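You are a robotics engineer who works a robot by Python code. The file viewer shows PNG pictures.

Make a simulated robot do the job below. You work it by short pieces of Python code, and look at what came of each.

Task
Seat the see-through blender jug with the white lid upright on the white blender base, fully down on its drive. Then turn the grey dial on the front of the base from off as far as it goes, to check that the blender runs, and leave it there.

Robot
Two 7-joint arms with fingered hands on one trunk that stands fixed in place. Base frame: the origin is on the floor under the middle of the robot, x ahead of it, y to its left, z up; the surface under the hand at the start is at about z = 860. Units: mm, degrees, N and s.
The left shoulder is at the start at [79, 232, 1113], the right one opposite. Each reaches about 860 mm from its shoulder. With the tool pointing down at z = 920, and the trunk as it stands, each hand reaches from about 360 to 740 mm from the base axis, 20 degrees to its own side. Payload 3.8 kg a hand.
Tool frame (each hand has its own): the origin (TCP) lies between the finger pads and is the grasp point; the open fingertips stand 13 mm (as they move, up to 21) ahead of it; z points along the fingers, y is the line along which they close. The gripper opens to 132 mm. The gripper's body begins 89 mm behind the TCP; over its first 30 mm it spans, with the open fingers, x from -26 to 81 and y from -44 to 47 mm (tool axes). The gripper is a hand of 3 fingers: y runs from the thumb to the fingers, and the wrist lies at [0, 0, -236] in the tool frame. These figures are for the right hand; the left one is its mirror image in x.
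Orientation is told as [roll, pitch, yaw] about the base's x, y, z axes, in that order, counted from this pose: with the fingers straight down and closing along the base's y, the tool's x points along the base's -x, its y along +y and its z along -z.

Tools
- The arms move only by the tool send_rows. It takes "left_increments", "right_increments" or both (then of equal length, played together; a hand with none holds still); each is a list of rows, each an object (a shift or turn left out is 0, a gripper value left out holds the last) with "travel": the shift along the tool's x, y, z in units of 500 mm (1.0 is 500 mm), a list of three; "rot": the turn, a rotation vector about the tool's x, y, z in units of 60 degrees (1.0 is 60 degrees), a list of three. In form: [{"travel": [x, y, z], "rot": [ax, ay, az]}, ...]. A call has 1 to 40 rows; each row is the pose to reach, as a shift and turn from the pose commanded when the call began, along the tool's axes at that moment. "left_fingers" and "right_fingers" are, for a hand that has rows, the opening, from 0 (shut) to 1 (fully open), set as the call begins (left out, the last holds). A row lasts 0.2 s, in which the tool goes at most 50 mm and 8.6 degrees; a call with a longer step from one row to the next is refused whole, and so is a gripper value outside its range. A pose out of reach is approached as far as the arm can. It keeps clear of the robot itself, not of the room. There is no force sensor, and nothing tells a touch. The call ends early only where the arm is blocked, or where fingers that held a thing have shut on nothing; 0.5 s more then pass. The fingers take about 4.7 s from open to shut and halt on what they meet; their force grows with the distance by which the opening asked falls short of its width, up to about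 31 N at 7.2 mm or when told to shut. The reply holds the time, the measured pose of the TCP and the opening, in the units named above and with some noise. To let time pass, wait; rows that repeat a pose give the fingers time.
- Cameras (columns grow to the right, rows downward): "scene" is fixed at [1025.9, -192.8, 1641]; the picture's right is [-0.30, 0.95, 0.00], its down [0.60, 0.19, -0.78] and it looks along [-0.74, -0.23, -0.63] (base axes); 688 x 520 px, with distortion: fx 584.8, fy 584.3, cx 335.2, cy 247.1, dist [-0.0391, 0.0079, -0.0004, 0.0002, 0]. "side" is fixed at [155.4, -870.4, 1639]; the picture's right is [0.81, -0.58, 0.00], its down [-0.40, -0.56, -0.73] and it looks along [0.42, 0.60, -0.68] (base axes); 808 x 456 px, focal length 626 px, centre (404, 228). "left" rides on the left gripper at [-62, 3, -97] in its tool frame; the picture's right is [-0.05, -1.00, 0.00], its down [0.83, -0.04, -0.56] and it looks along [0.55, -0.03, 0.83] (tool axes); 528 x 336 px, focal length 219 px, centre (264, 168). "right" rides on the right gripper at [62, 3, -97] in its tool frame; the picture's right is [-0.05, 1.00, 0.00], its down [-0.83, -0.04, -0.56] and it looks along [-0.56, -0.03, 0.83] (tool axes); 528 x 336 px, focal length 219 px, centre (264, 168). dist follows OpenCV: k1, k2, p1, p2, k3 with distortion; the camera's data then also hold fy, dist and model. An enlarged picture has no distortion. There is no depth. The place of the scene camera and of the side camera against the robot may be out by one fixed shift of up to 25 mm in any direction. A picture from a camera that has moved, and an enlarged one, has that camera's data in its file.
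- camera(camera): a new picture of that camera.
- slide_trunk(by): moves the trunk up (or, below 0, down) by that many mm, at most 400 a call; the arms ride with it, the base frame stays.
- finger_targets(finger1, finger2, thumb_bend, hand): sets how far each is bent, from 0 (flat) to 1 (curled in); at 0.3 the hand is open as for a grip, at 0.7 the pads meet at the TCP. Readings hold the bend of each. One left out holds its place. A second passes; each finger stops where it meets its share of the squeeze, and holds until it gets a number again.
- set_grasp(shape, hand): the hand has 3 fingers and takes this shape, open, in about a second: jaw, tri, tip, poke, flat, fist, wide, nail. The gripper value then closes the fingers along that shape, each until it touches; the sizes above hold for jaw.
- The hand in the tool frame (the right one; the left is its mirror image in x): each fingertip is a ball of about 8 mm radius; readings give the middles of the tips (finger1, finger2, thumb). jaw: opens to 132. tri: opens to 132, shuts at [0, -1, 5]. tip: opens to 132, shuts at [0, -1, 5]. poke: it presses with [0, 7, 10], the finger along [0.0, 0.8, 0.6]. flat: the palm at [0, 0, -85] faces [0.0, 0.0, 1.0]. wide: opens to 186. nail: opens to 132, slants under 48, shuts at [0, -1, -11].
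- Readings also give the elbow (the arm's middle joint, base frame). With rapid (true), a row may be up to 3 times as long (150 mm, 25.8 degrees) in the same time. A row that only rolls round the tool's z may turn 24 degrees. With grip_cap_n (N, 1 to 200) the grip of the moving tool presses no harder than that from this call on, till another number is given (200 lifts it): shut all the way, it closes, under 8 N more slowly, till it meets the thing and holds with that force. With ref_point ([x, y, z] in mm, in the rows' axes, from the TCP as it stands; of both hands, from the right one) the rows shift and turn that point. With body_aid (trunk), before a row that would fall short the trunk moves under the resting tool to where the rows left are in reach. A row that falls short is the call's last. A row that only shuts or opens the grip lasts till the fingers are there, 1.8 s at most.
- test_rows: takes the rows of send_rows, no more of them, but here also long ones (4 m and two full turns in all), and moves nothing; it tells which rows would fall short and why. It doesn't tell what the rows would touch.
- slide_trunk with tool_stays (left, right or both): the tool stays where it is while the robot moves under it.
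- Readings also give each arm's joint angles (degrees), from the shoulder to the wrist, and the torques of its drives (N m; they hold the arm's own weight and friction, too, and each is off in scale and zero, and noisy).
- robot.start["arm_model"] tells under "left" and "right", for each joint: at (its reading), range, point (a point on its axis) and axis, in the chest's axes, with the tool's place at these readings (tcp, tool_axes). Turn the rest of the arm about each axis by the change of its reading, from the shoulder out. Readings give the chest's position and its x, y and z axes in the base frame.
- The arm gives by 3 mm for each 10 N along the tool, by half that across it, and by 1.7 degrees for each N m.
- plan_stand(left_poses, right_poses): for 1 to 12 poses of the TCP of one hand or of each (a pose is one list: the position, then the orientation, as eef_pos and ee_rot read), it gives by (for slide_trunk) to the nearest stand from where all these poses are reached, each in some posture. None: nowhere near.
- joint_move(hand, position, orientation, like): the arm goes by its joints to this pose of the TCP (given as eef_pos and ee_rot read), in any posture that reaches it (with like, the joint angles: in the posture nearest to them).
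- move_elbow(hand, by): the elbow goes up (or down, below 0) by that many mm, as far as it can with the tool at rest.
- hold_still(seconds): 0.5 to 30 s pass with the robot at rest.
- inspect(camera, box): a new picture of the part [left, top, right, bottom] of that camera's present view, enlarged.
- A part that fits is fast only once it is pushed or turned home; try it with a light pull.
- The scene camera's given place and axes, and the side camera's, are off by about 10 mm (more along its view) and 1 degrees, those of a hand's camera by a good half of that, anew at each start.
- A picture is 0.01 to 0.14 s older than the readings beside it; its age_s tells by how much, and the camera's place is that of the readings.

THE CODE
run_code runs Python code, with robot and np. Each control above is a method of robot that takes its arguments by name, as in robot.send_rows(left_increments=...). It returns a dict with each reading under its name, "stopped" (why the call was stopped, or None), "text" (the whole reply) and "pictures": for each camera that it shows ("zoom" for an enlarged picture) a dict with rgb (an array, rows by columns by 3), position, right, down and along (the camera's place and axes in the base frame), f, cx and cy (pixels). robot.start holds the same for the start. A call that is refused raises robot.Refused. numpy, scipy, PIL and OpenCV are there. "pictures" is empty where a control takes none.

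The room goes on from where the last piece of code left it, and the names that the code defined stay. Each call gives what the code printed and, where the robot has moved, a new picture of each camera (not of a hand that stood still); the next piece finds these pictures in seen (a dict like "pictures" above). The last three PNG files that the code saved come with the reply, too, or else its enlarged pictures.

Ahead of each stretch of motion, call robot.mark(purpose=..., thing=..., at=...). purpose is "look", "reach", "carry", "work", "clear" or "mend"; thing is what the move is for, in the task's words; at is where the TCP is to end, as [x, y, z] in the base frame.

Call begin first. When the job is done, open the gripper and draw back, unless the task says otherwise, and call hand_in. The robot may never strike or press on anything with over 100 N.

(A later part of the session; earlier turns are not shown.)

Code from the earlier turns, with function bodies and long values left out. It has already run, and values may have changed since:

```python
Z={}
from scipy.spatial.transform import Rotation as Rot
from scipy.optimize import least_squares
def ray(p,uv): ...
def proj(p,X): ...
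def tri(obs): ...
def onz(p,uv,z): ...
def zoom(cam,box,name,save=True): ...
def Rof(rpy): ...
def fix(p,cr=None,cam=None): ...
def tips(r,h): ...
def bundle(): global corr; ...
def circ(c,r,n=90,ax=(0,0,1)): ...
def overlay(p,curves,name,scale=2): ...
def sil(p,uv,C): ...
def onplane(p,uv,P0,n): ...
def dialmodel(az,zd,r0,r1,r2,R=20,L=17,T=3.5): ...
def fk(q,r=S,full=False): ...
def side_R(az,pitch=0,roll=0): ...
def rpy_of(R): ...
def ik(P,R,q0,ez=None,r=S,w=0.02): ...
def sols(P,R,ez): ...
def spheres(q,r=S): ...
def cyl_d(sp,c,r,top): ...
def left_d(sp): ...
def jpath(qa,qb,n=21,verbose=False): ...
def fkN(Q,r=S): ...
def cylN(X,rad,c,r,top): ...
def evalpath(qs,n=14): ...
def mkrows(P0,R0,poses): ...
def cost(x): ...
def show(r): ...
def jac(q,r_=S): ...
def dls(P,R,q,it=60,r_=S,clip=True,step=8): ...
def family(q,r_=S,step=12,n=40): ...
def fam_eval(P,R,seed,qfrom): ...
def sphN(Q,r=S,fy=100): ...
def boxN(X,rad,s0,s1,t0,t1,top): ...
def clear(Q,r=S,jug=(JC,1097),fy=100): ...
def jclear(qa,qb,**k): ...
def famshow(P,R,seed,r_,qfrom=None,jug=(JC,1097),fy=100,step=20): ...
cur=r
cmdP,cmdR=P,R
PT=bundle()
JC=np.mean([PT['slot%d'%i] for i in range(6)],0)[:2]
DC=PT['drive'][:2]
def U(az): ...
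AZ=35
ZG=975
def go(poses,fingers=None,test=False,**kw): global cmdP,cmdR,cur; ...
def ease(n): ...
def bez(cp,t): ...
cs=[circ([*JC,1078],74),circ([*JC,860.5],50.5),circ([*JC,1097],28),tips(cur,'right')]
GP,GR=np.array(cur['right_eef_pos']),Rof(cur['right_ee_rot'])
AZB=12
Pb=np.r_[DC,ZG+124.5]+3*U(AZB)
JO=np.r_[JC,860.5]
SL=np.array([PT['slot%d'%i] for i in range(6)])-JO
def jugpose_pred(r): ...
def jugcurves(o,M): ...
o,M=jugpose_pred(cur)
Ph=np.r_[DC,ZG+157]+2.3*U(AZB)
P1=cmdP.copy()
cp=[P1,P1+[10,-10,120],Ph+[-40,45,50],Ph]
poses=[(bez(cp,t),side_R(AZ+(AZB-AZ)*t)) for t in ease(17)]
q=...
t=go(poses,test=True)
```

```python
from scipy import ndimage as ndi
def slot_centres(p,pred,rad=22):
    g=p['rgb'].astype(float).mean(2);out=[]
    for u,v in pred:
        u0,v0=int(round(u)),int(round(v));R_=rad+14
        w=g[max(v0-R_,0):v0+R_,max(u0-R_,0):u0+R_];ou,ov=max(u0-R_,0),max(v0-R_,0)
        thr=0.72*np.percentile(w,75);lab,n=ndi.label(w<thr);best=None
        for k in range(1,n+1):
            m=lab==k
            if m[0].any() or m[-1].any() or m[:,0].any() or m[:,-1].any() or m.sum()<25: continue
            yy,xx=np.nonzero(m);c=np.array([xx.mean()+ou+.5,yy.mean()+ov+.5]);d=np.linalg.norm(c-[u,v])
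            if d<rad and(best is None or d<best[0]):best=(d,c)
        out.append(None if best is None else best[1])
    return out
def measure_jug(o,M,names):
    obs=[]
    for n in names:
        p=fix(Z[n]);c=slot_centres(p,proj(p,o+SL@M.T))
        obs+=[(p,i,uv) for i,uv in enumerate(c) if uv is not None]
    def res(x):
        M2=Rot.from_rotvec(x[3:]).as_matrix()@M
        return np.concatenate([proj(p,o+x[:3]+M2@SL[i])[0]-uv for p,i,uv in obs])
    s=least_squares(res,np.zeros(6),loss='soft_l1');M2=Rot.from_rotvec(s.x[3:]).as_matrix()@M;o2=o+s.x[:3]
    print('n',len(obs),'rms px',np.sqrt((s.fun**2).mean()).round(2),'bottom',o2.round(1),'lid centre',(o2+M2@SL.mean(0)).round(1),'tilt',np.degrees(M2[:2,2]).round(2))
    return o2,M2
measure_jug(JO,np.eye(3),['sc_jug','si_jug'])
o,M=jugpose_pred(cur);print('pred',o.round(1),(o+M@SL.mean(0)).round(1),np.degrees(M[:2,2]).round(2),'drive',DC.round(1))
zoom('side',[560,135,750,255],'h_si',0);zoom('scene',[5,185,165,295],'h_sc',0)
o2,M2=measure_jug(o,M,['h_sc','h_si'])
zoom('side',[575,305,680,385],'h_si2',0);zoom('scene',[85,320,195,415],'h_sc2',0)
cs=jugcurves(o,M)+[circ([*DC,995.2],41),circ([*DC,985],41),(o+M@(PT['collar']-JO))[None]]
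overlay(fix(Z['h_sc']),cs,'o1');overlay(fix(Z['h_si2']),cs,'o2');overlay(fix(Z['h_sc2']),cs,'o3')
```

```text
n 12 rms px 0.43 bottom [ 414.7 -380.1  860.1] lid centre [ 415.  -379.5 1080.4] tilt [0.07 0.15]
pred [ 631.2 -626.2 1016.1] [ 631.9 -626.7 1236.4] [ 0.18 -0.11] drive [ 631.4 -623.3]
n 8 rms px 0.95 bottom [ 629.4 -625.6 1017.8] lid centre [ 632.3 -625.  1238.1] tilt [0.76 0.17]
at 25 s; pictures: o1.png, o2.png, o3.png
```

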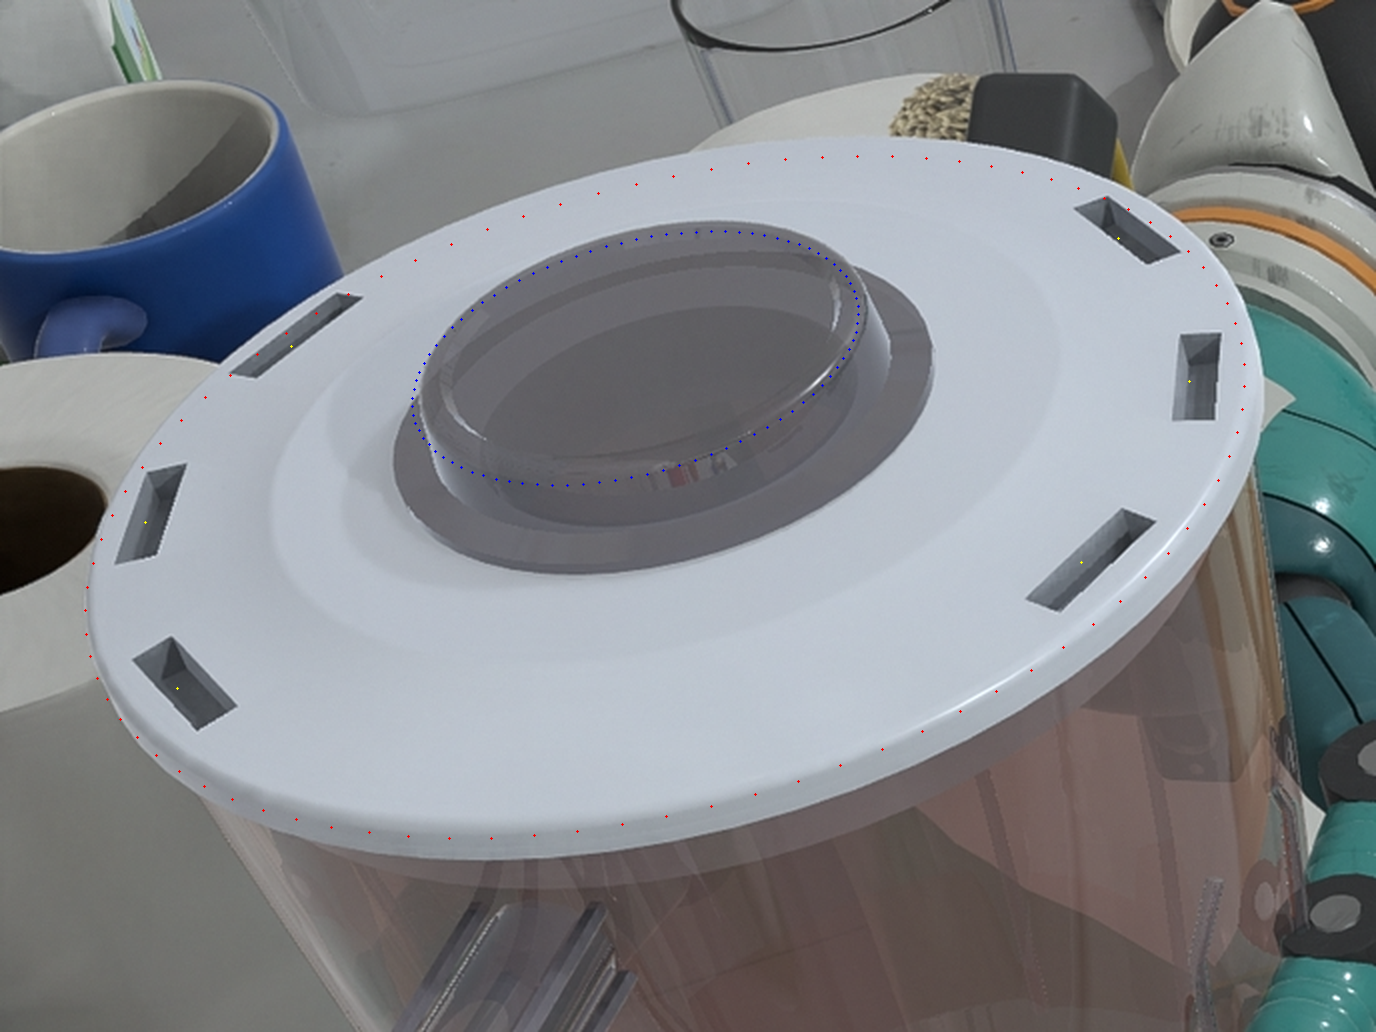

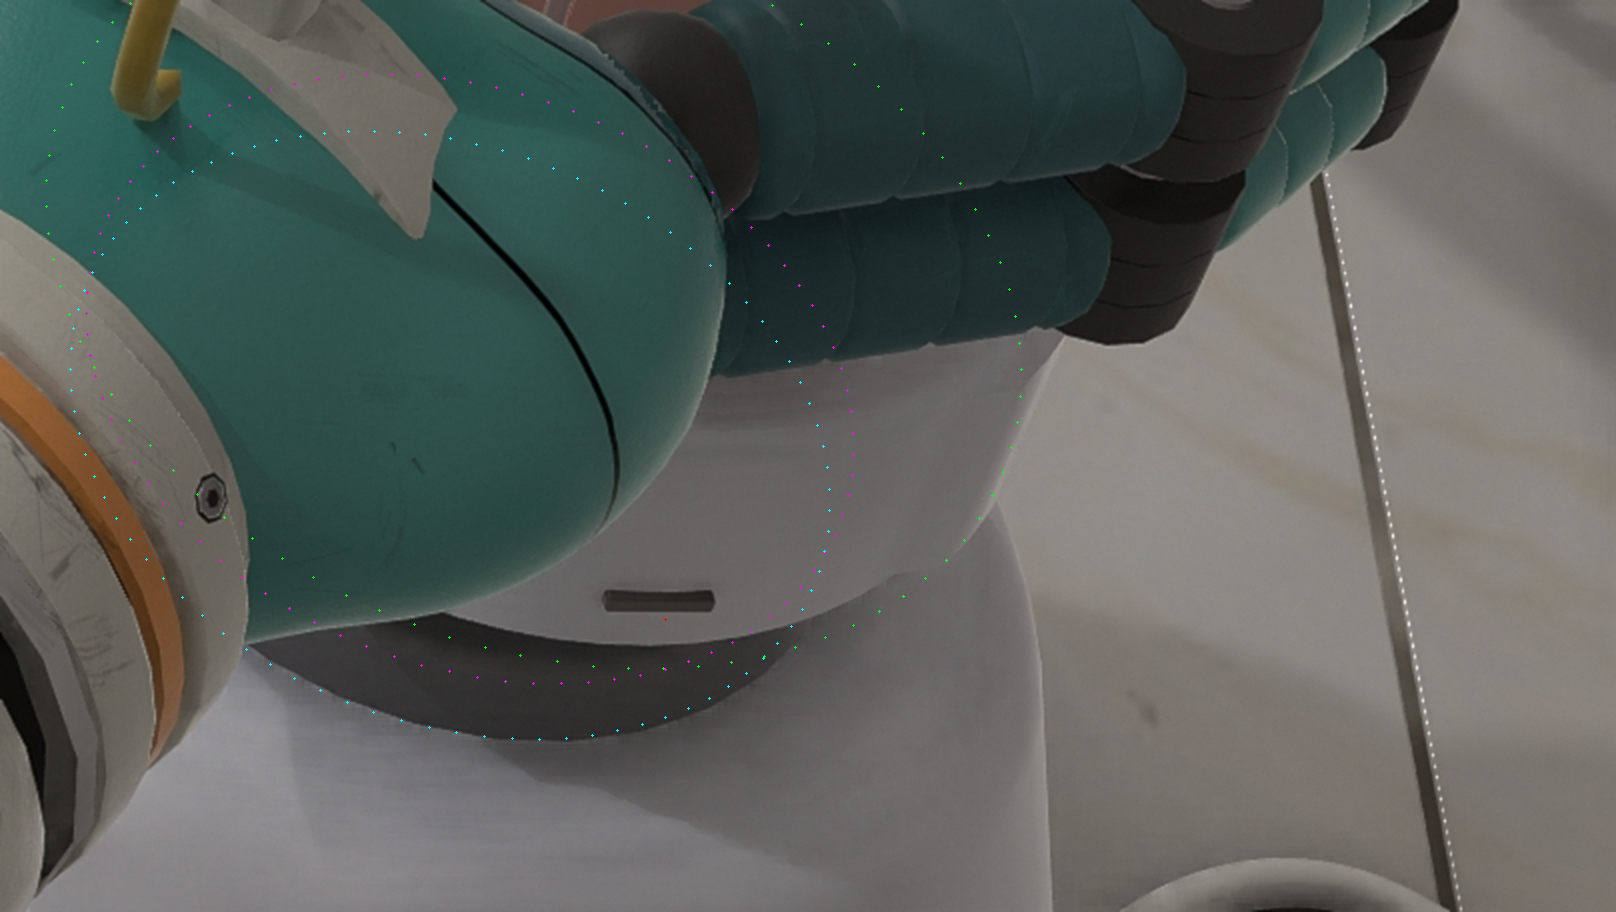

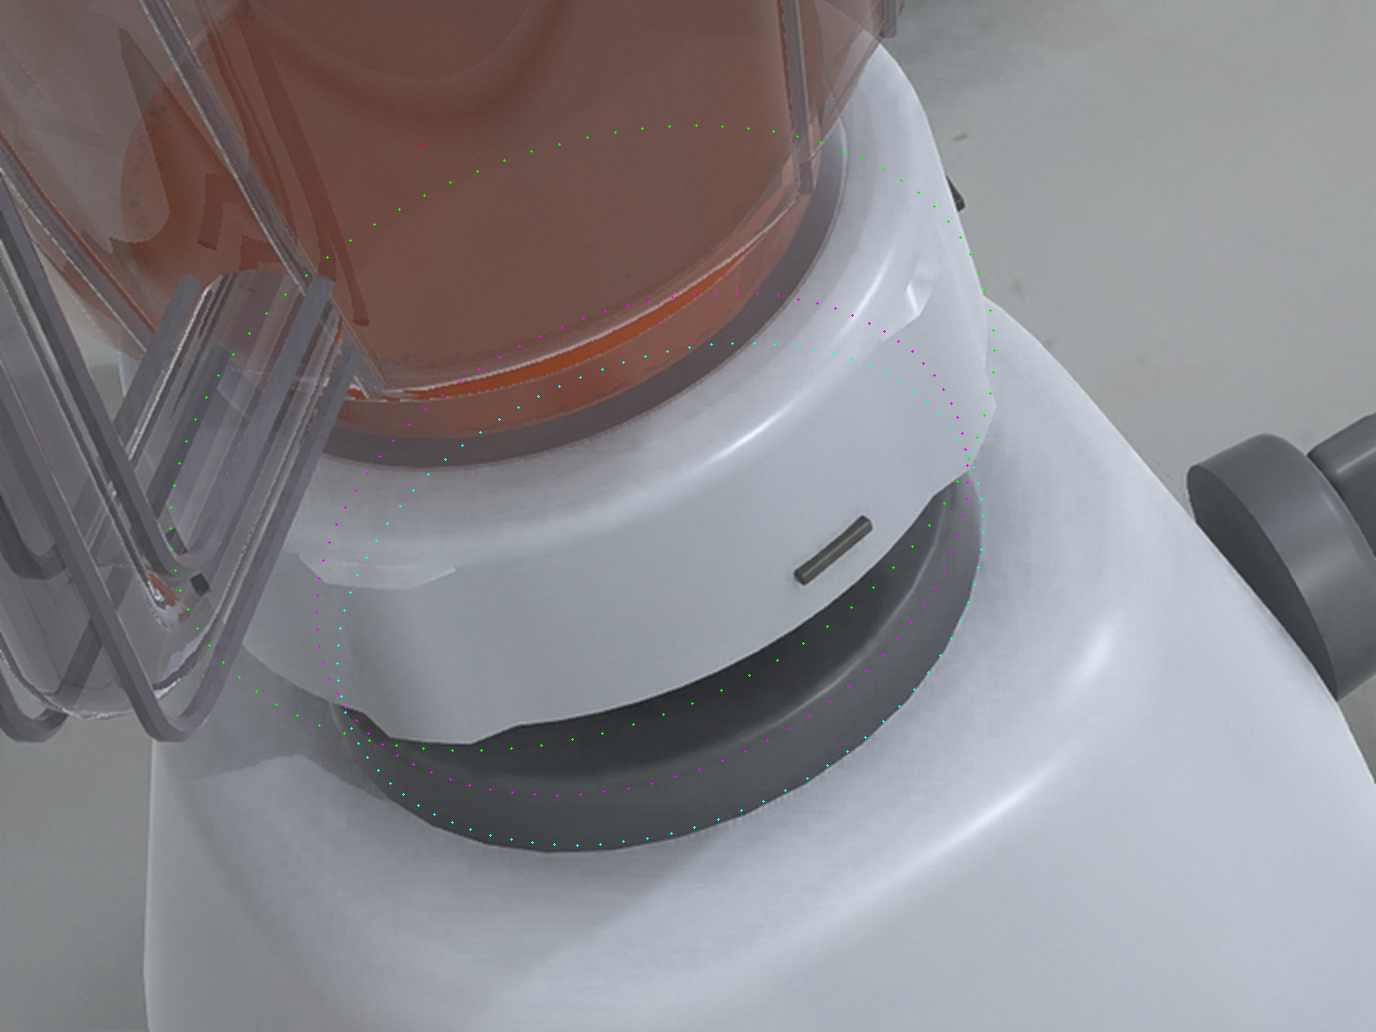

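```python
LUG=np.array([Rot.from_euler('z',a,degrees=True).apply(PT['collar']-JO) for a in (0,90,180,270)])
MODEL=np.vstack([SL,LUG])
def fit_jug(o,M,clicks):
    obs=[]
    for n,uvs in clicks.items():
        p=fix(Z[n]);pr=proj(p,o+MODEL@M.T)
        for uv in uvs:
            if uv is not None: obs.append((p,int(np.linalg.norm(pr-uv,axis=1).argmin()),np.array(uv)))
    def res(x):
        M2=Rot.from_rotvec(x[3:]).as_matrix()@M;out=[]
        for p,i,uv in obs:
            X=o+x[:3]+M2@MODEL[i];out.append((proj(p,X)[0]-uv)*((X-p['position'])@p['along'])/p['f'])
        return np.concatenate(out)
    s=least_squares(res,np.zeros(6));M2=Rot.from_rotvec(s.x[3:]).as_matrix()@M;o2=o+s.x[:3]
    print([i for _,i,_ in obs],'res mm',np.abs(s.fun).max().round(2),'bottom',o2.round(1),'lid',(o2+M2@SL.mean(0)).round(1),'tilt',np.degrees(M2[:2,2]).round(2),'yaw',np.degrees(np.arctan2(M2[1,0],M2[0,0])).round(1))
    return o2,M2
p=fix(Z['h_si'])
o2,M2=fit_jug(o,M,{'h_sc':np.array([(297,335),(152,514),(185,683),(1090,560),(1197,377),(1127,231)])/2,'h_si':slot_centres(p,proj(p,o+SL@M.T)),'h_si2':[(659/2,601/2)],'h_sc2':[(833/2,550/2)]})
print('drive by fixed cams only',tri([(fix(Z['sc_base']),(280,126)),(fix(Z['si_base']),(461,104))]))
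# fit of the grey disc's foot
pts=[(fix(Z['h_sc2']),np.array(u)/2) for u in [(432,825),(552,852),(715,826),(866,743),(941,657),(978,570)]]+[(fix(Z['h_si2']),np.array(u)/2) for u in [(295,676),(430,728),(560,741),(690,710),(770,660)]]
def rr(x): return [np.linalg.norm(onplane(p,uv,[0,0,x[2]],[0,0,1])[:2]-x[:2])-x[3] for p,uv in pts]+[(x[2]-985)/1.0]
s=least_squares(rr,[*DC,985,41]);print(s.x.round(1),s.fun.round(1))
```

```text
[0, 1, 2, 3, 4, 5, 2, 3, 4, 6, 8] res mm 5.9 bottom [ 623.  -624.3 1018.8] lid [ 632.6 -624.5 1238.9] tilt [ 2.51 -0.04] yaw -22.2
drive by fixed cams only (array([ 631.7, -623.2, 1006.6]), [0.4, 0.4])
[ 632.1 -623.5  985.    41.4] [ 0.1 -0.1 -0.1  0.2 -0.1 -0.  -0.1  0.1  0.2 -0.2 -0.  -0. ]
at 25 s; pictures: none, as the robot has not moved
```

```python
for n,uv in [('sc_jug',(294.5,453)),('si2_h',(523,176)),('si2_h',(367,120)),('r2_jug',(727/3,846/3))]:
    X=onplane(fix(Z[n]),uv,[0,0,868.9],[0,0,1])-JO;print(n,np.linalg.norm(X[:2]).round(1),np.degrees(np.arctan2(X[1],X[0])).round(1))
for n,uv in [('h_si2',(659/2,601/2)),('h_sc2',(833/2,550/2)),('h_sc2',(957/2,196/2)),('h_sc2',(186/2,562/2))]:
    X=M.T@(onplane(fix(Z[n]),uv,[0,0,1017.8+8.4],[0,0,1])-o);print(n,np.linalg.norm(X[:2]).round(1),np.degrees(np.arctan2(X[1],X[0])).round(1))
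o2,M2=fit_jug(o,M,{'h_sc':np.array([(297,335),(152,514),(185,683),(1090,560),(1197,377),(1127,231)])/2,'h_si':slot_centres(p,proj(p,o+SL@M.T),rad=32),'h_si2':[(659/2,601/2)]})
```

```text
sc_jug 50.1 -12.9
si2_h 51.1 -102.2
si2_h 50.1 168.2
r2_jug 50.5 168.8
h_si2 49.8 -103.1
h_sc2 50.3 94.7
h_sc2 51.7 164.0
h_sc2 49.0 -12.5
[0, 1, 2, 3, 4, 5, 0, 1, 2, 3, 4, 5, 6] res mm 0.61 bottom [ 630.7 -625.4 1017.9] lid [ 632.4 -625.  1238.2] tilt [0.43 0.1 ] yaw -23.3
at 25 s; pictures: none, as the robot has not moved
```

```python
GP,GR=np.array(cur['right_eef_pos']),Rof(cur['right_ee_rot']);oh,Mh=o2.copy(),M2.copy()
def jugpose_pred(r):
    P,R=np.array(r['right_eef_pos']),Rof(r['right_ee_rot']);D=R@GR.T
    return P+D@(oh-GP),D@Mh
tq_h=np.array(cur['right_joint torques'])
P1=cmdP.copy();d=np.array([1.0,2.0,0])
poses=[(P1+d*a+[0,0,-z],cmdR) for a,z in [(.5,3),(1,8),(1,14),(1,19),(1,23),(1,26)]]
r=go(poses)
o,M=jugpose_pred(cur);print(o.round(1))
zoom('side',[560,145,750,270],'h_si',0);zoom('scene',[5,190,185,320],'h_sc',0);zoom('scene',[85,330,195,425],'h_sc2')
def auto_jug(o,M,names=('h_sc','h_si')):
    return fit_jug(o,M,{n:slot_centres(fix(Z[n]),proj(fix(Z[n]),o+SL@M.T),rad=32) for n in names})
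o2,M2=auto_jug(o,M)
```

```text
{'stopped': None, 'clock': 26.4, 'right_eef_pos': [634.9, -621.3, 1107.0], 'right_ee_rot': [-59.8, 89.7, 132.5], 'right_opening': 110.7, 'right_bend': [0.36, 0.37, 0.37], 'right_fingertips': [[11.5, 64.9, 6.1], [-12.7, 62.3, 5.6], [-0.2, -63.3, 5.6]], 'right_joint angles': [42.7, 81.7, -41.2, 52.8, 15.2, 33.7, 163.9], 'right_joint torques': [15.3, 13.53, 7.25, -0.11, 0.82, 0.88, -0.03], 'right_elbow': [138.5, -539.0, 1152.8], 'chest position': [-15.1, -0.7, 1182.0]}
pos err [ 0.2 -0.5  1. ] rot err (tool) [ 0.3  -0.15  0.26]
[ 632.1 -622.1  993.4]
[0, 1, 2, 3, 4, 5, 0, 1, 2, 3, 4, 5] res mm 0.52 bottom [ 630.  -623.4  991.9] lid [ 632.9 -622.5 1212.2] tilt [0.75 0.24] yaw -23.3
at 26 s; pictures: scene, right, side, h_sc2.png
```

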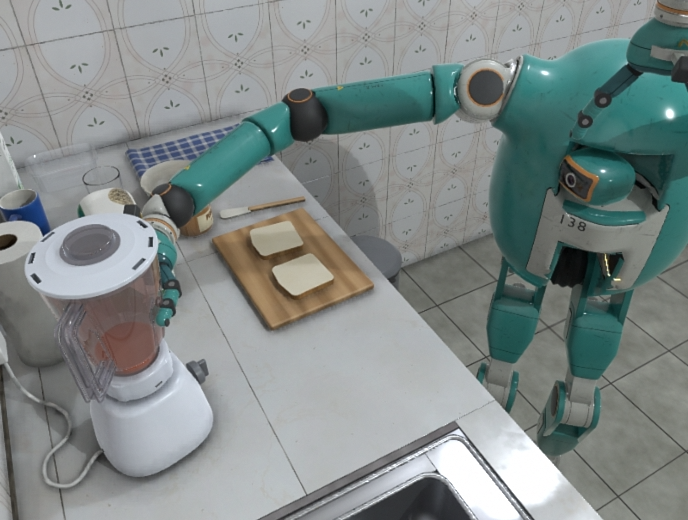

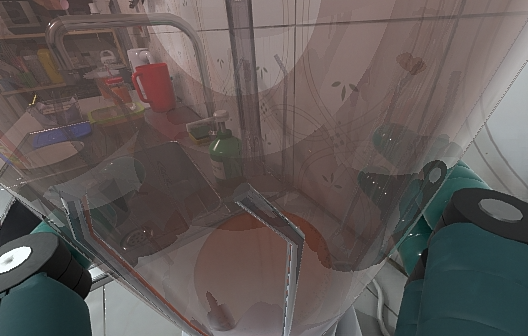

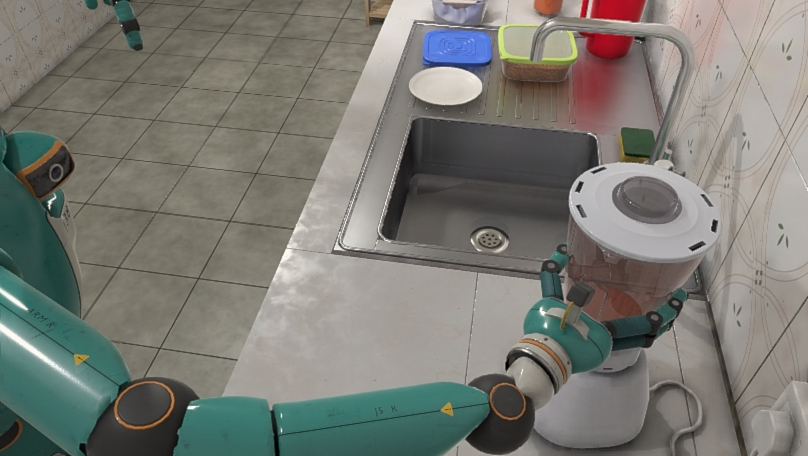

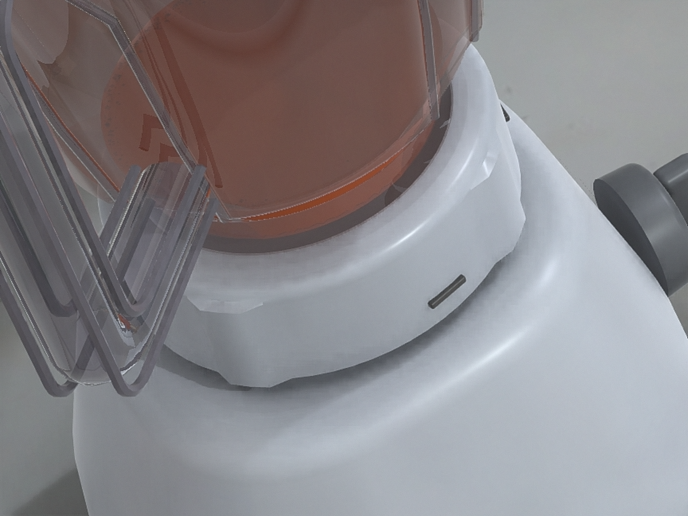

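```python
P1=cmdP.copy()
r=go([(P1+[0,-0.4*z/10,-z],cmdR) for z in (3,6,8.5,10)])
o,M=jugpose_pred(cur);print(o.round(1))
zoom('side',[560,145,750,270],'h_si',0);zoom('scene',[5,190,185,320],'h_sc',0);zoom('scene',[85,330,195,425],'h_sc2');zoom('side',[570,325,675,405],'h_si2')
o2,M2=auto_jug(o,M)
```

```text
{'stopped': None, 'clock': 27.3, 'right_eef_pos': [634.8, -621.1, 1099.2], 'right_ee_rot': [-90.4, 89.7, 102.0], 'right_opening': 110.7, 'right_bend': [0.36, 0.38, 0.37], 'right_fingertips': [[11.5, 64.9, 6.1], [-12.7, 62.3, 5.6], [-0.2, -63.3, 5.6]], 'right_joint angles': [42.2, 80.7, -40.8, 51.9, 15.4, 34.4, 162.9], 'right_joint torques': [13.19, 11.92, 5.34, -0.11, 0.47, 0.49, -0.09], 'right_elbow': [140.3, -539.8, 1149.0], 'chest position': [-14.9, -0.1, 1181.6]}
pos err [0.1 0.1 3.2] rot err (tool) [0.4 0.  0.3]
[ 632.3 -621.8  985.6]
[0, 1, 2, 3, 4, 5, 0, 1, 2, 3, 4, 5] res mm 0.54 bottom [ 630.5 -623.4  985.1] lid [ 632.5 -622.9 1205.4] tilt [0.53 0.14] yaw -23.2
at 27 s; pictures: scene, right, side, h_sc2.png, h_si2.png
```

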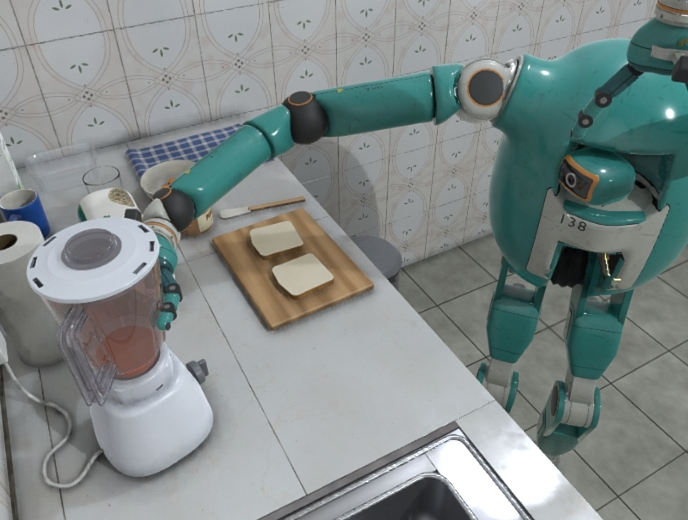

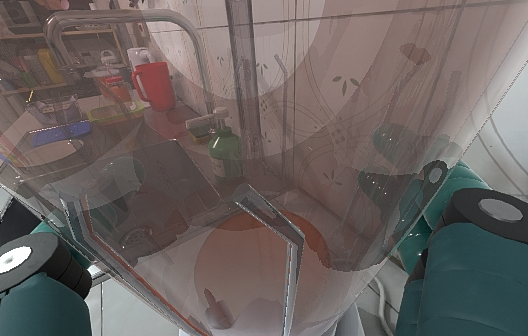

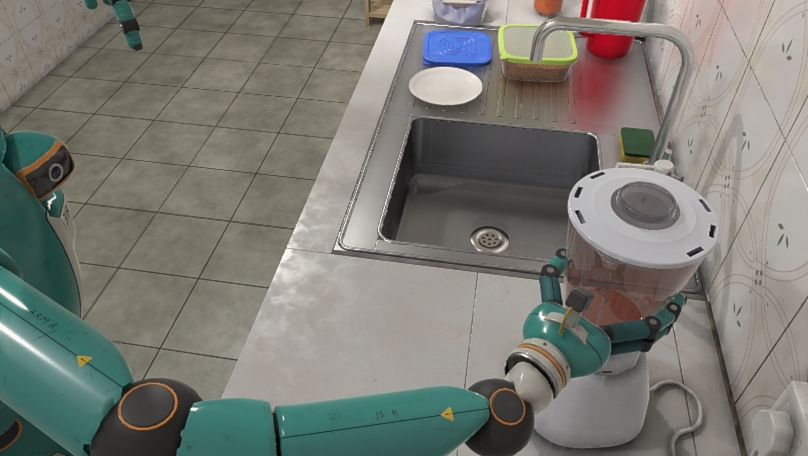

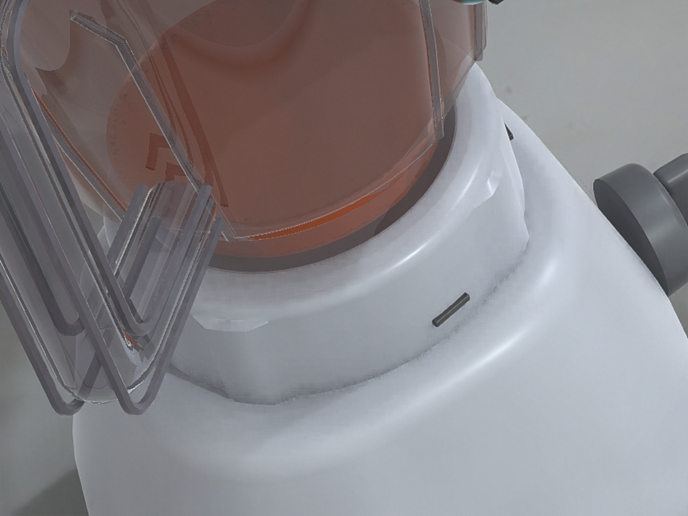

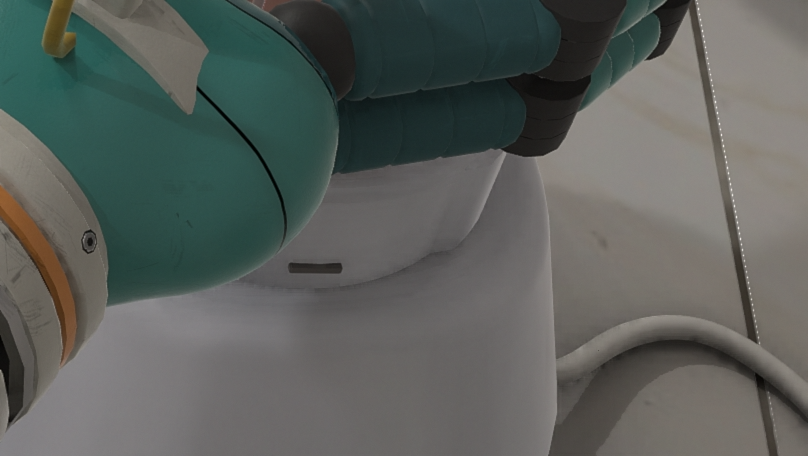

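```python
DAZ=np.degrees(np.arctan2(*(DC-PT['mark'][:2])[::-1]));print('dial az',DAZ,np.linalg.norm(DC-PT['mark'][:2]))
ZD=921.7
Dc=np.r_[DC,ZD];ud=U(DAZ)
def sim(poses,q=None,every=1,fy=60):
    q=np.array(cur['right_joint angles']) if q is None else q
    for i,(P,R) in enumerate(poses):
        q2,e=dls(P,R,q,r_=cur,it=300,step=2);dq=np.abs(q2-q).max();q=q2
        if i%every==0 or i==len(poses)-1: print(P.round(0),q.round(0),round(dq),round(e,1),fk(q,cur,True)[2][3].round(0),clear(q,cur,(DC,1221),fy)['ctr'])
    return q
P1=cmdP.copy();Pr=P1-100*U(AZB);Pp=Dc-140*ud+[0,0,3]
for t0,pw in ((0.25,1),(0.5,1)):
    print('---',t0)
    poses=[(bez([P1,P1-150*U(AZB),Pp-70*U(0)+[0,0,0],Pp],t),side_R(AZB+(DAZ-AZB)*np.clip((t-t0)/(1-t0),0,1)**pw,4*t)) for t in ease(22)]
    q=sim(poses,every=2)
    q=sim([(Dc-102*ud,side_R(DAZ,4,a)) for a in range(0,100,10)],q,3,35)
famshow(Dc-102*ud,side_R(DAZ,4),[8,77,-4,105,151,61,15],cur,fy=35)
```

```text
dial az -31.895796592249706 101.56788959278026
--- 0.25
[ 628. -623. 1096.] [ 39.  82. -39.  54.  17.  34. 161.] 3 0.0 [ 132. -543. 1149.] 184
[ 605. -626. 1093.] [ 32.  85. -35.  59.  21.  33. 158.] 4 0.0 [ 108. -552. 1154.] 181
[ 574. -627. 1085.] [ 21.  88. -28.  66.  28.  33. 153.] 6 0.0 [  77. -559. 1161.] 170
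[ 541. -623. 1067.] [  7.  90. -18.  73.  36.  32. 145.] 8 0.0 [  46. -564. 1166.] 147
[ 513. -612. 1042.] [-11.  83.   2.  86.  45.  20. 128.] 9 0.0 [  -0. -564. 1137.] 120
[ 492. -597. 1010.] [-13.  65.  14.  96.  43.   3. 114.] 10 0.0 [ -37. -539. 1055.] 91
[ 482. -580.  979.] [ -9.  46.  21. 104.  33. -11. 106.] 9 0.0 [ -44. -483.  967.] 37
[ 481. -566.  953.] [ -4.  31.  24. 107.  21. -19. 103.] 7 0.0 [ -28. -419.  909.] 6
[ 488. -556.  936.] [  1.  20.  27. 108.  10. -23. 101.] 5 0.0 [  -2. -363.  878.] -11
[ 499. -551.  927.] [  6.  12.  29. 107.   1. -25. 100.] 4 0.0 [  27. -321.  865.] -20
[ 509. -549.  925.] [ 11.   7.  31. 105.  -5. -25.  99.] 3 0.0 [  51. -296.  862.] -22
[ 513. -549.  925.] [ 12.   6.  32. 105.  -6. -25.  99.] 2 0.0 [  58. -289.  862.] -22
[ 545. -569.  922.] [ 17.  10.  33.  96.  -6. -23.  99.] 8 0.0 [  88. -306.  871.] -25
[ 545. -569.  922.] [ 21.   4.  40.  96.   5. -23. 111.] 4 0.0 [ 106. -277.  871.] -21
[ 545. -569.  922.] [ 25.  -1.  48.  97.  15. -24. 123.] 4 0.0 [ 126. -250.  876.] -14
[ 545. -569.  922.] [ 31.  -5.  57.  97.  25. -27. 136.] 5 0.0 [ 150. -224.  886.] -5
--- 0.5
[ 628. -623. 1096.] [ 39.  82. -39.  54.  17.  34. 161.] 3 0.0 [ 132. -543. 1149.] 184
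[ 605. -626. 1093.] [ 32.  85. -35.  59.  21.  33. 158.] 4 0.0 [ 108. -552. 1154.] 181
[ 574. -627. 1085.] [ 21.  88. -28.  66.  28.  33. 153.] 6 0.0 [  77. -559. 1161.] 170
[ 541. -623. 1067.] [  7.  90. -19.  72.  35.  33. 145.] 7 0.0 [  47. -564. 1166.] 148
[ 513. -612. 1042.] [ -4.  89. -11.  78.  40.  33. 138.] 5 0.0 [  22. -566. 1162.] 120
[ 492. -597. 1010.] [-11.  85.  -7.  82.  42.  32. 132.] 3 0.0 [   3. -565. 1146.] 91
[ 482. -580.  979.] [-15.  68.   8.  95.  46.  11. 112.] 11 0.0 [ -41. -543. 1065.] 61
[ 481. -566.  953.] [ -9.  43.  19. 103.  36. -10. 100.] 12 0.0 [ -45. -468.  952.] 21
[ 488. -556.  936.] [ -1.  24.  25. 106.  21. -20.  96.] 8 0.0 [ -14. -388.  890.] -7
[ 499. -551.  927.] [  6.  13.  30. 106.   8. -24.  94.] 6 0.0 [  24. -327.  867.] -20
[ 509. -549.  925.] [ 11.   6.  33. 105.  -1. -25.  94.] 4 0.0 [  54. -289.  862.] -22
[ 513. -549.  925.] [ 13.   4.  34. 105.  -3. -25.  93.] 2 0.0 [  64. -279.  862.] -22
[ 545. -569.  922.] [ 18.   8.  35.  96.  -3. -23.  94.] 8 0.0 [  93. -297.  871.] -24
[ 545. -569.  922.] [ 22.   3.  42.  97.   8. -23. 106.] 4 0.0 [ 112. -269.  872.] -20
[ 545. -569.  922.] [ 27.  -2.  50.  97.  18. -25. 118.] 4 0.0 [ 133. -242.  879.] -11
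[ 545. -569.  922.] [ 33.  -6.  60.  97.  27. -28. 132.] 5 0.0 [ 158. -216.  891.] -2
   [ 12.  19.  22.  96. 158.  26. -53.] [  65. -356.  881.] 1.57 {'jug': -21, 'ctr': -31, 'oth': 190}
   [ 10.  26.  15.  96. 151.  29. -38.] [  54. -389.  894.] 1.38 {'jug': -21, 'ctr': -26, 'oth': 190}
   [  8.  34.   7.  96. 146.  34. -23.] [  47. -426.  914.] 1.24 {'jug': -21, 'ctr': -17, 'oth': 190}
   [  8.  44.  -1.  96. 143.  40. -10.] [  46. -463.  944.] 1.18 {'jug': -21, 'ctr': -4, 'oth': 190}
   [  9.  53. -12.  96. 143.  46.   3.] [  53. -495.  981.] 1.17 {'jug': -21, 'ctr': 14, 'oth': 190}
   [ 13.  62. -23.  96. 144.  52.  14.] [  67. -520. 1021.] 1.23 {'jug': -21, 'ctr': 14, 'oth': 181}
   [ 19.  70. -36.  96. 147.  58.  23.] [  86. -534. 1059.] 1.33 {'jug': -21, 'ctr': 14, 'oth': 170}
   [ 27.  75. -51.  97. 149.  62.  31.] [ 106. -540. 1092.] 1.45 {'jug': -21, 'ctr': 14, 'oth': 168}
   [ 37.  79. -66.  97. 151.  65.  38.] [ 126. -540. 1119.] 1.59 {'jug': -21, 'ctr': 14, 'oth': 172}
   [ 48.  81. -81.  97. 153.  68.  44.] [ 145. -537. 1141.] 1.76 {'jug': -21, 'ctr': 14, 'oth': 179}
   [ 59.  81. -96.  97. 156.  71.  50.] [ 165. -530. 1162.] 1.96 {'jug': -21, 'ctr': 14, 'oth': 188}
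   [  70.   79. -111.   97.  158.   73.   55.] [ 186. -520. 1180.] 2.19 {'jug': -21, 'ctr': 14, 'oth': 190}
   [  80.   76. -126.   97.  161.   76.   62.] [ 209. -506. 1198.] 2.46 {'jug': -21, 'ctr': 14, 'oth': 190}
at 27 s; pictures: none, as the robot has not moved
```

```python
def ss(x): x=np.clip(x,0,1);return x*x*(3-2*x)
def dialpath(pb,rb,t0,t1,n=24,pend=6):
    out=[]
    for t in ease(n):
        b=np.sin(np.pi*np.clip((t-0.2)/0.8,0,1))**1.5
        out.append((bez([P1,P1-190*U(AZB),Pp-55*U(-10)+[0,0,110],Pp],t),side_R(AZB+(DAZ-AZB)*ss((t-t0)/(t1-t0)),pend*ss((t-.5)/.5)-pb*b,rb*b)))
    return out
def simq(poses,q=None):
    q=np.array(cur['right_joint angles']) if q is None else q;Q=[]
    for P,R in poses:
        q,e=dls(P,R,q,r_=cur,it=300,step=2);Q.append(q)
    return np.array(Q)
for pb in (15,22,30):
  for rb in (0,-20):
    for t0,t1 in ((0.3,0.85),(0.4,0.95)):
        Q=simq(dialpath(pb,rb,t0,t1));print(pb,rb,t0,Q[-1].round(0),'minq6',Q[:,5].min().round(0),'maxdq',np.abs(np.diff(Q,axis=0)).max().round(0),fk(Q[-1],cur,True)[2][3].round(0),clear(Q,cur,(DC,1221),50)['ctr'])
```

```text
15 0 0.3 [ 19.  -3.  44. 106.   9. -29.  72.] minq6 -30.0 maxdq 15.0 [  93. -240.  866.] -14
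15 0 0.4 [ 19.  -2.  43. 106.   8. -29.  74.] minq6 -30.0 maxdq 15.0 [  90. -244.  865.] -15
15 -20 0.3 [ 20.  -3.  45. 106.  10. -29.  71.] minq6 -30.0 maxdq 13.0 [  95. -237.  866.] -13
15 -20 0.4 [ 19.  -3.  43. 106.   9. -29.  73.] minq6 -30.0 maxdq 13.0 [  92. -242.  865.] -14
22 0 0.3 [ 23.  -7.  50. 106.  15. -31.  61.] minq6 -31.0 maxdq 13.0 [ 111. -218.  872.] -22
22 0 0.4 [ 22.  -5.  48. 106.  13. -30.  65.] minq6 -30.0 maxdq 14.0 [ 104. -227.  869.] -17
22 -20 0.3 [ 23.  -7.  50. 106.  15. -31.  61.] minq6 -31.0 maxdq 13.0 [ 111. -219.  872.] -22
22 -20 0.4 [ 22.  -5.  48. 106.  13. -30.  64.] minq6 -30.0 maxdq 12.0 [ 105. -225.  870.] -17
30 0 0.3 [ 27.  -9.  56. 106.  20. -32.  51.] minq6 -32.0 maxdq 12.0 [ 127. -201.  879.] -36
30 0 0.4 [ 25.  -8.  52. 106.  17. -31.  57.] minq6 -31.0 maxdq 15.0 [ 118. -211.  875.] -29
30 -20 0.3 [ 27.  -9.  55. 106.  19. -32.  52.] minq6 -32.0 maxdq 13.0 [ 126. -203.  878.] -37
30 -20 0.4 [ 25.  -8.  52. 106.  17. -31.  57.] minq6 -31.0 maxdq 14.0 [ 118. -211.  875.] -29
at 27 s; pictures: none, as the robot has not moved
```

```python
def seg1(Pm,azm,pm,n=13):
    return [(bez([P1,P1-135*U(AZB),Pm+[-15,0,45],Pm],t),side_R(AZB+(azm-AZB)*ss((t-.3)/.7),pm*ss((t-.3)/.7))) for t in ease(n)]
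def seg2(Pm,azm,pm,n=10,pend=6):
    return [(bez([Pm,Pp-20*ud+[0,0,15],Pp],t),side_R(azm+(DAZ-azm)*ss(t/.8),pm+(pend-pm)*t)) for t in ease(n)]
for zm in (1000,960):
  for azm in (-6,-12,-18):
    for pm in (0,):
        Pm=np.array([492,-585 if zm>980 else -570,zm]);Q=simq(seg1(Pm,azm,pm));qm=Q[-1];em=fk(qm,cur,True)[2][3]
        print(zm,azm,pm,qm.round(0),em.round(0),clear(Q,cur,(DC,1221),50)['ctr'])
        F=family(qm,cur,step=8,n=60);EZ=np.array([fk(f,cur,True)[2][3][2] for f in F])
        for ez in (1150,1190,1220):
            f=F[np.abs(EZ-ez).argmin()]
            Q2=simq(seg2(Pm,azm,pm)+[(Dc-102*ud,side_R(DAZ,6))],f);Q3=simq([(Dc-102*ud,side_R(DAZ,6,a)) for a in range(0,100,10)],Q2[-1])
            print('     ',ez,f.round(0),'->',Q2[-1].round(0),fk(Q2[-1],cur,True)[2][3][2].round(0),'-> ',Q3[-1].round(0),fk(Q3[-1],cur,True)[2][3][2].round(0))
```

```text
1000 -6 0 [-10.  54.  18. 100.  42.  -3. 104.] [ -38. -509.  999.] 57
      1150 [  90.   27.  140.  101.    2. -106.  -31.] -> [ 92.   9. 145.  97.  27. -66. -38.] 1132.0 ->  [ 93.  10. 147.  97.  26. -67.  50.] 1139.0
      1190 [  94.   34.  146.  100.   -7. -106.  -40.] -> [ 92.   9. 145.  97.  27. -66. -38.] 1132.0 ->  [ 93.  10. 147.  97.  26. -67.  50.] 1139.0
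      1220 [  94.   34.  146.  100.   -7. -106.  -40.] -> [ 92.   9. 145.  97.  27. -66. -38.] 1132.0 ->  [ 93.  10. 147.  97.  26. -67.  50.] 1139.0
1000 -12 0 [ -5.  43.  24. 104.  32. -14. 103.] [ -27. -470.  950.] 28
      1150 [  92.   24.  141.  105.    7. -102.  -31.] -> [ 92.   9. 145.  97.  27. -66. -38.] 1132.0 ->  [ 93.  10. 147.  97.  26. -67.  50.] 1139.0
      1190 [  96.   31.  147.  104.   -1. -102.  -40.] -> [ 92.   9. 145.  97.  27. -66. -38.] 1132.0 ->  [ 93.  10. 147.  97.  26. -67.  50.] 1139.0
      1220 [  96.   31.  147.  104.   -1. -102.  -40.] -> [ 92.   9. 145.  97.  27. -66. -38.] 1132.0 ->  [ 93.  10. 147.  97.  26. -67.  50.] 1139.0
1000 -18 0 [ -1.  33.  27. 107.  22. -21. 104.] [  -9. -432.  916.] 16
      1150 [ 93.  20. 141. 108.  12. -96. -31.] -> [ 92.   9. 145.  97.  27. -66. -38.] 1132.0 ->  [ 93.  10. 147.  97.  26. -67.  50.] 1139.0
      1190 [ 96.  24. 145. 107.   8. -97. -36.] -> [ 92.   9. 145.  97.  27. -66. -38.] 1132.0 ->  [ 93.  10. 147.  97.  26. -67.  50.] 1139.0
      1220 [ 96.  24. 145. 107.   8. -97. -36.] -> [ 92.   9. 145.  97.  27. -66. -38.] 1132.0 ->  [ 93.  10. 147.  97.  26. -67.  50.] 1139.0
960 -6 0 [ -8.  49.  15.  98.  39.  -0. 102.] [ -37. -492.  976.] 31
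      1150 [  87.   26.  145.   99.    5. -106.  -35.] -> [ 92.   9. 145.  97.  27. -66. -38.] 1132.0 ->  [ 93.  10. 147.  97.  26. -67.  50.] 1139.0
      1190 [  87.   26.  145.   99.    5. -106.  -35.] -> [ 92.   9. 145.  97.  27. -66. -38.] 1132.0 ->  [ 93.  10. 147.  97.  26. -67.  50.] 1139.0
      1220 [  87.   26.  145.   99.    5. -106.  -35.] -> [ 92.   9. 145.  97.  27. -66. -38.] 1132.0 ->  [ 93.  10. 147.  97.  26. -67.  50.] 1139.0
960 -12 0 [ -5.  38.  21. 102.  30. -10. 100.] [ -28. -449.  932.] 7
      1150 [  88.   21.  144.  102.   11. -101.  -34.] -> [ 92.   9. 145.  97.  27. -66. -38.] 1132.0 ->  [ 93.  10. 147.  97.  26. -67.  50.] 1139.0
      1190 [  88.   21.  144.  102.   11. -101.  -34.] -> [ 92.   9. 145.  97.  27. -66. -38.] 1132.0 ->  [ 93.  10. 147.  97.  26. -67.  50.] 1139.0
      1220 [  88.   21.  144.  102.   11. -101.  -34.] -> [ 92.   9. 145.  97.  27. -66. -38.] 1132.0 ->  [ 93.  10. 147.  97.  26. -67.  50.] 1139.0
960 -18 0 [ -1.  28.  25. 105.  20. -17. 100.] [ -11. -406.  900.] -4
      1150 [ 90.  19. 146. 105.  16. -96. -34.] -> [ 92.   9. 145.  97.  27. -66. -38.] 1131.0 ->  [ 93.  10. 147.  97.  26. -67.  50.] 1139.0
      1190 [ 90.  19. 146. 105.  16. -96. -34.] -> [ 92.   9. 145.  97.  27. -66. -38.] 1131.0 ->  [ 93.  10. 147.  97.  26. -67.  50.] 1139.0
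      1220 [ 90.  19. 146. 105.  16. -96. -34.] -> [ 92.   9. 145.  97.  27. -66. -38.] 1131.0 ->  [ 93.  10. 147.  97.  26. -67.  50.] 1139.0
at 27 s; pictures: none, as the robot has not moved
```

```python
def fullpath(t0,t1,n=22,pend=6,pb=0):
    return [(bez([P1,P1-175*U(AZB),Pp-55*U(0)+[0,0,20],Pp],t),side_R(AZB+(DAZ-AZB)*ss((t-t0)/(t1-t0)),pend*ss((t-.6)/.4)-pb*np.sin(np.pi*np.clip((t-0.2)/0.8,0,1))**2)) for t in ease(n)]
def raise_elbow(q,by):
    F=family(q,cur,step=6,n=60);EZ=np.array([fk(f,cur,True)[2][3][2] for f in F]);k=int(np.argmin([np.abs(f-q).max() for f in F]))
    sg=1 if (k+1<len(F) and EZ[k+1]>EZ[k]) else -1;z0=EZ[k]
    while 0<=k+sg<len(F) and EZ[k+sg]>EZ[k] and EZ[k]<z0+by:k+=sg
    return F[k],EZ[k]
for t0,t1 in ((0.3,1.0),(0.55,1.0)):
    ps=fullpath(t0,t1);Q=simq(ps)
    for k in (0,6,9,11,13,15):
        for by in (70,140):
            f,ez=raise_elbow(Q[k],by)
            Q2=simq(ps[k+1:]+[(Dc-102*ud,side_R(DAZ,6))],f);Q3=simq([(Dc-102*ud,side_R(DAZ,6,a)) for a in range(0,100,10)],Q2[-1])
            print(t0,k,ps[k][0].round(0),'az',np.degrees(np.arctan2(ps[k][1][1,2],ps[k][1][0,2])).round(0),by,f.round(0),round(ez),'->',Q2[-1].round(0),fk(Q2[-1],cur,True)[2][3][2].round(0),'minq6',Q2[:,5].min().round(0),'->',fk(Q3[-1],cur,True)[2][3][2].round(0))
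```

```text
0.3 0 [ 627. -623. 1096.] az 12.0 70 [  76.   87. -107.   55.   66.   46.  139.] 1220 -> [  67.   81. -106.   98.  159.   71.   52.] 1179.0 minq6 46.0 -> 1154.0
0.3 0 [ 627. -623. 1096.] az 12.0 140 [  94.   81. -143.   54.   87.   57.  136.] 1247 -> [  85.   75. -133.   98.  164.   74.   64.] 1211.0 minq6 57.0 -> 1184.0
0.3 6 [ 533. -625. 1070.] az 12.0 70 [ 59. 101. -95.  75.  70.  49. 127.] 1238 -> [ 58.  82. -94.  98. 157.  69.  48.] 1165.0 minq6 51.0 -> 1138.0
0.3 6 [ 533. -625. 1070.] az 12.0 140 [  98.   96. -145.   74.   83.   59.  124.] 1266 -> [  85.   75. -133.   98.  164.   74.   64.] 1211.0 minq6 60.0 -> 1184.0
0.3 9 [ 496. -607. 1033.] az 8.0 70 [  2. 100. -35.  86.  77.  43. 112.] 1215 -> [ 20.  72. -39.  97. 150.  58.  23.] 1072.0 minq6 43.0 -> 978.0
0.3 9 [ 496. -607. 1033.] az 8.0 140 [  94.  100. -143.   86.   90.   59.  110.] 1263 -> [  85.   75. -133.   98.  164.   74.   64.] 1211.0 minq6 59.0 -> 1184.0
0.3 11 [ 484. -590. 1003.] az -2.0 70 [-17.  81.  -1.  97.  88.  24.  82.] 1130 -> [ 13.  64. -24.  97. 149.  53.  12.] 1030.0 minq6 26.0 -> 925.0
0.3 11 [ 484. -590. 1003.] az -2.0 140 [ -9.  96. -24.  97. 100.  41.  84.] 1195 -> [ 18.  70. -35.  97. 150.  57.  20.] 1060.0 minq6 42.0 -> 961.0
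0.3 13 [ 482. -574.  974.] az -13.0 70 [-11.  51.  13. 105. -27. -14. 170.] 986 -> [  8.  42.   1.  97. -31. -39. 163.] 938.0 minq6 -43.0 -> 872.0
0.3 13 [ 482. -574.  974.] az -13.0 140 [-11.  51.  13. 105. -27. -14. 170.] 986 -> [  8.  42.   1.  97. -31. -39. 163.] 938.0 minq6 -43.0 -> 872.0
0.3 15 [ 487. -561.  951.] az -23.0 70 [ -6.  43.  10. 108. -26. -28. 160.] 950 -> [  8.  38.   5.  97. -30. -38. 158.] 926.0 minq6 -41.0 -> 872.0
0.3 15 [ 487. -561.  951.] az -23.0 140 [ -7.  48.   7. 108. -31. -31. 169.] 968 -> [  8.  43.  -0.  97. -32. -40. 166.] 944.0 minq6 -44.0 -> 872.0
0.55 0 [ 627. -623. 1096.] az 12.0 70 [  76.   87. -107.   55.   66.   46.  139.] 1220 -> [  66.   81. -105.   98.  159.   70.   52.] 1178.0 minq6 46.0 -> 1153.0
0.55 0 [ 627. -623. 1096.] az 12.0 140 [  94.   81. -143.   54.   87.   57.  136.] 1247 -> [  85.   75. -133.   98.  164.   74.   64.] 1211.0 minq6 57.0 -> 1184.0
0.55 6 [ 533. -625. 1070.] az 12.0 70 [ 59. 101. -95.  75.  70.  49. 127.] 1238 -> [ 57.  82. -93.  98. 157.  69.  47.] 1163.0 minq6 51.0 -> 1136.0
0.55 6 [ 533. -625. 1070.] az 12.0 140 [  98.   96. -145.   74.   83.   59.  124.] 1266 -> [  85.   75. -133.   98.  164.   74.   64.] 1211.0 minq6 60.0 -> 1184.0
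0.55 9 [ 496. -607. 1033.] az 12.0 70 [ 27. 102. -65.  82.  73.  50. 119.] 1226 -> [ 35.  79. -62.  98. 153.  63.  35.] 1118.0 minq6 51.0 -> 1065.0
0.55 9 [ 496. -607. 1033.] az 12.0 140 [  94.   98. -146.   81.   86.   64.  116.] 1261 -> [  85.   75. -133.   98.  164.   74.   64.] 1211.0 minq6 66.0 -> 1184.0
0.55 11 [ 484. -590. 1003.] az 12.0 70 [ 10.  98. -48.  85.  73.  49. 113.] 1204 -> [ 25.  75. -46.  98. 151.  60.  27.] 1088.0 minq6 46.0 -> 1007.0
0.55 11 [ 484. -590. 1003.] az 12.0 140 [  88.   96. -144.   84.   90.   67.  110.] 1250 -> [  84.   76. -131.   98.  164.   74.   63.] 1209.0 minq6 66.0 -> 1182.0
0.55 13 [ 482. -574.  974.] az 3.0 70 [-12.  85. -15.  94.  82.  33.  91.] 1144 -> [ 15.  66. -27.  97. 149.  54.  15.] 1040.0 minq6 29.0 -> 935.0
0.55 13 [ 482. -574.  974.] az 3.0 140 [ 21.  99. -64.  96.  97.  50.  90.] 1206 -> [ 34.  79. -61.  98. 153.  63.  35.] 1117.0 minq6 51.0 -> 1063.0
0.55 15 [ 487. -561.  951.] az -13.0 70 [-10.  50.  10. 104. -27. -15. 169.] 981 -> [  8.  42.   1.  97. -31. -39. 163.] 938.0 minq6 -43.0 -> 872.0
0.55 15 [ 487. -561.  951.] az -13.0 140 [-10.  50.  10. 104. -27. -15. 169.] 981 -> [  8.  42.   1.  97. -31. -39. 163.] 938.0 minq6 -43.0 -> 872.0
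at 27 s; pictures: none, as the robot has not moved
```

```python
Pr=cmdP-100*U(AZB)+[0,0,-22]
robot.mark(purpose='clear',thing='blender jug',at=Pr.tolist())
r=go([(cmdP,cmdR)],fingers=0.84)
if r['stopped'] is None and r['right_opening']>140:
    P1=cmdP.copy()
    r=go([(bez([P1,P1-55*U(AZB),Pr],t),cmdR) for t in ease(6)])
zoom('side',[560,145,750,270],'h_si',0);zoom('scene',[5,190,185,320],'h_sc',0)
o3,M3=auto_jug(o2,M2)
zoom('scene',[75,325,235,485],'sc_base2');zoom('right',[170,170,360,336],'r3')
```

```text
{'stopped': None, 'clock': 28.9, 'right_eef_pos': [634.4, -620.7, 1095.5], 'right_ee_rot': [-67.5, 89.6, 124.8], 'right_opening': 154.5, 'right_bend': [0.19, 0.19, 0.11], 'right_fingertips': [[11.9, 85.7, -1.8], [-12.0, 85.1, -2.0], [0.0, -87.5, -3.5]], 'right_joint angles': [42.1, 80.6, -40.8, 51.9, 15.5, 34.4, 162.7], 'right_joint torques': [11.57, 12.42, 4.72, 0.13, 0.36, 0.26, -0.05], 'right_elbow': [138.8, -539.4, 1146.2], 'chest position': [-14.8, -0.1, 1181.5]}
pos err [-0.3  0.5 -0.5] rot err (tool) [ 0.3  -0.15  0.37]
{'stopped': None, 'clock': 31.3, 'right_eef_pos': [536.3, -642.3, 1072.4], 'right_ee_rot': [-66.8, 89.8, 125.5], 'right_opening': 154.6, 'right_bend': [0.19, 0.19, 0.11], 'right_fingertips': [[11.9, 85.7, -1.8], [-12.0, 85.1, -2.0], [0.0, -87.5, -3.5]], 'right_joint angles': [10.2, 89.9, -22.6, 67.2, 34.2, 37.8, 148.3], 'right_joint torques': [7.19, 12.91, 5.25, -1.11, 0.28, 0.61, -0.01], 'right_elbow': [55.6, -563.2, 1167.7], 'chest position': [-14.7, -0.1, 1181.5]}
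pos err [-0.6 -0.3 -1.6] rot err (tool) [ 0.3  -0.08  0.18]
[0, 1, 2, 3, 4, 5, 0, 1, 2, 3, 4, 5] res mm 0.51 bottom [ 630.6 -623.5  985. ] lid [ 631.6 -622.6 1205.3] tilt [0.25 0.24] yaw -23.2
at 31 s; pictures: scene, right, side, sc_base2.png, r3.png
```

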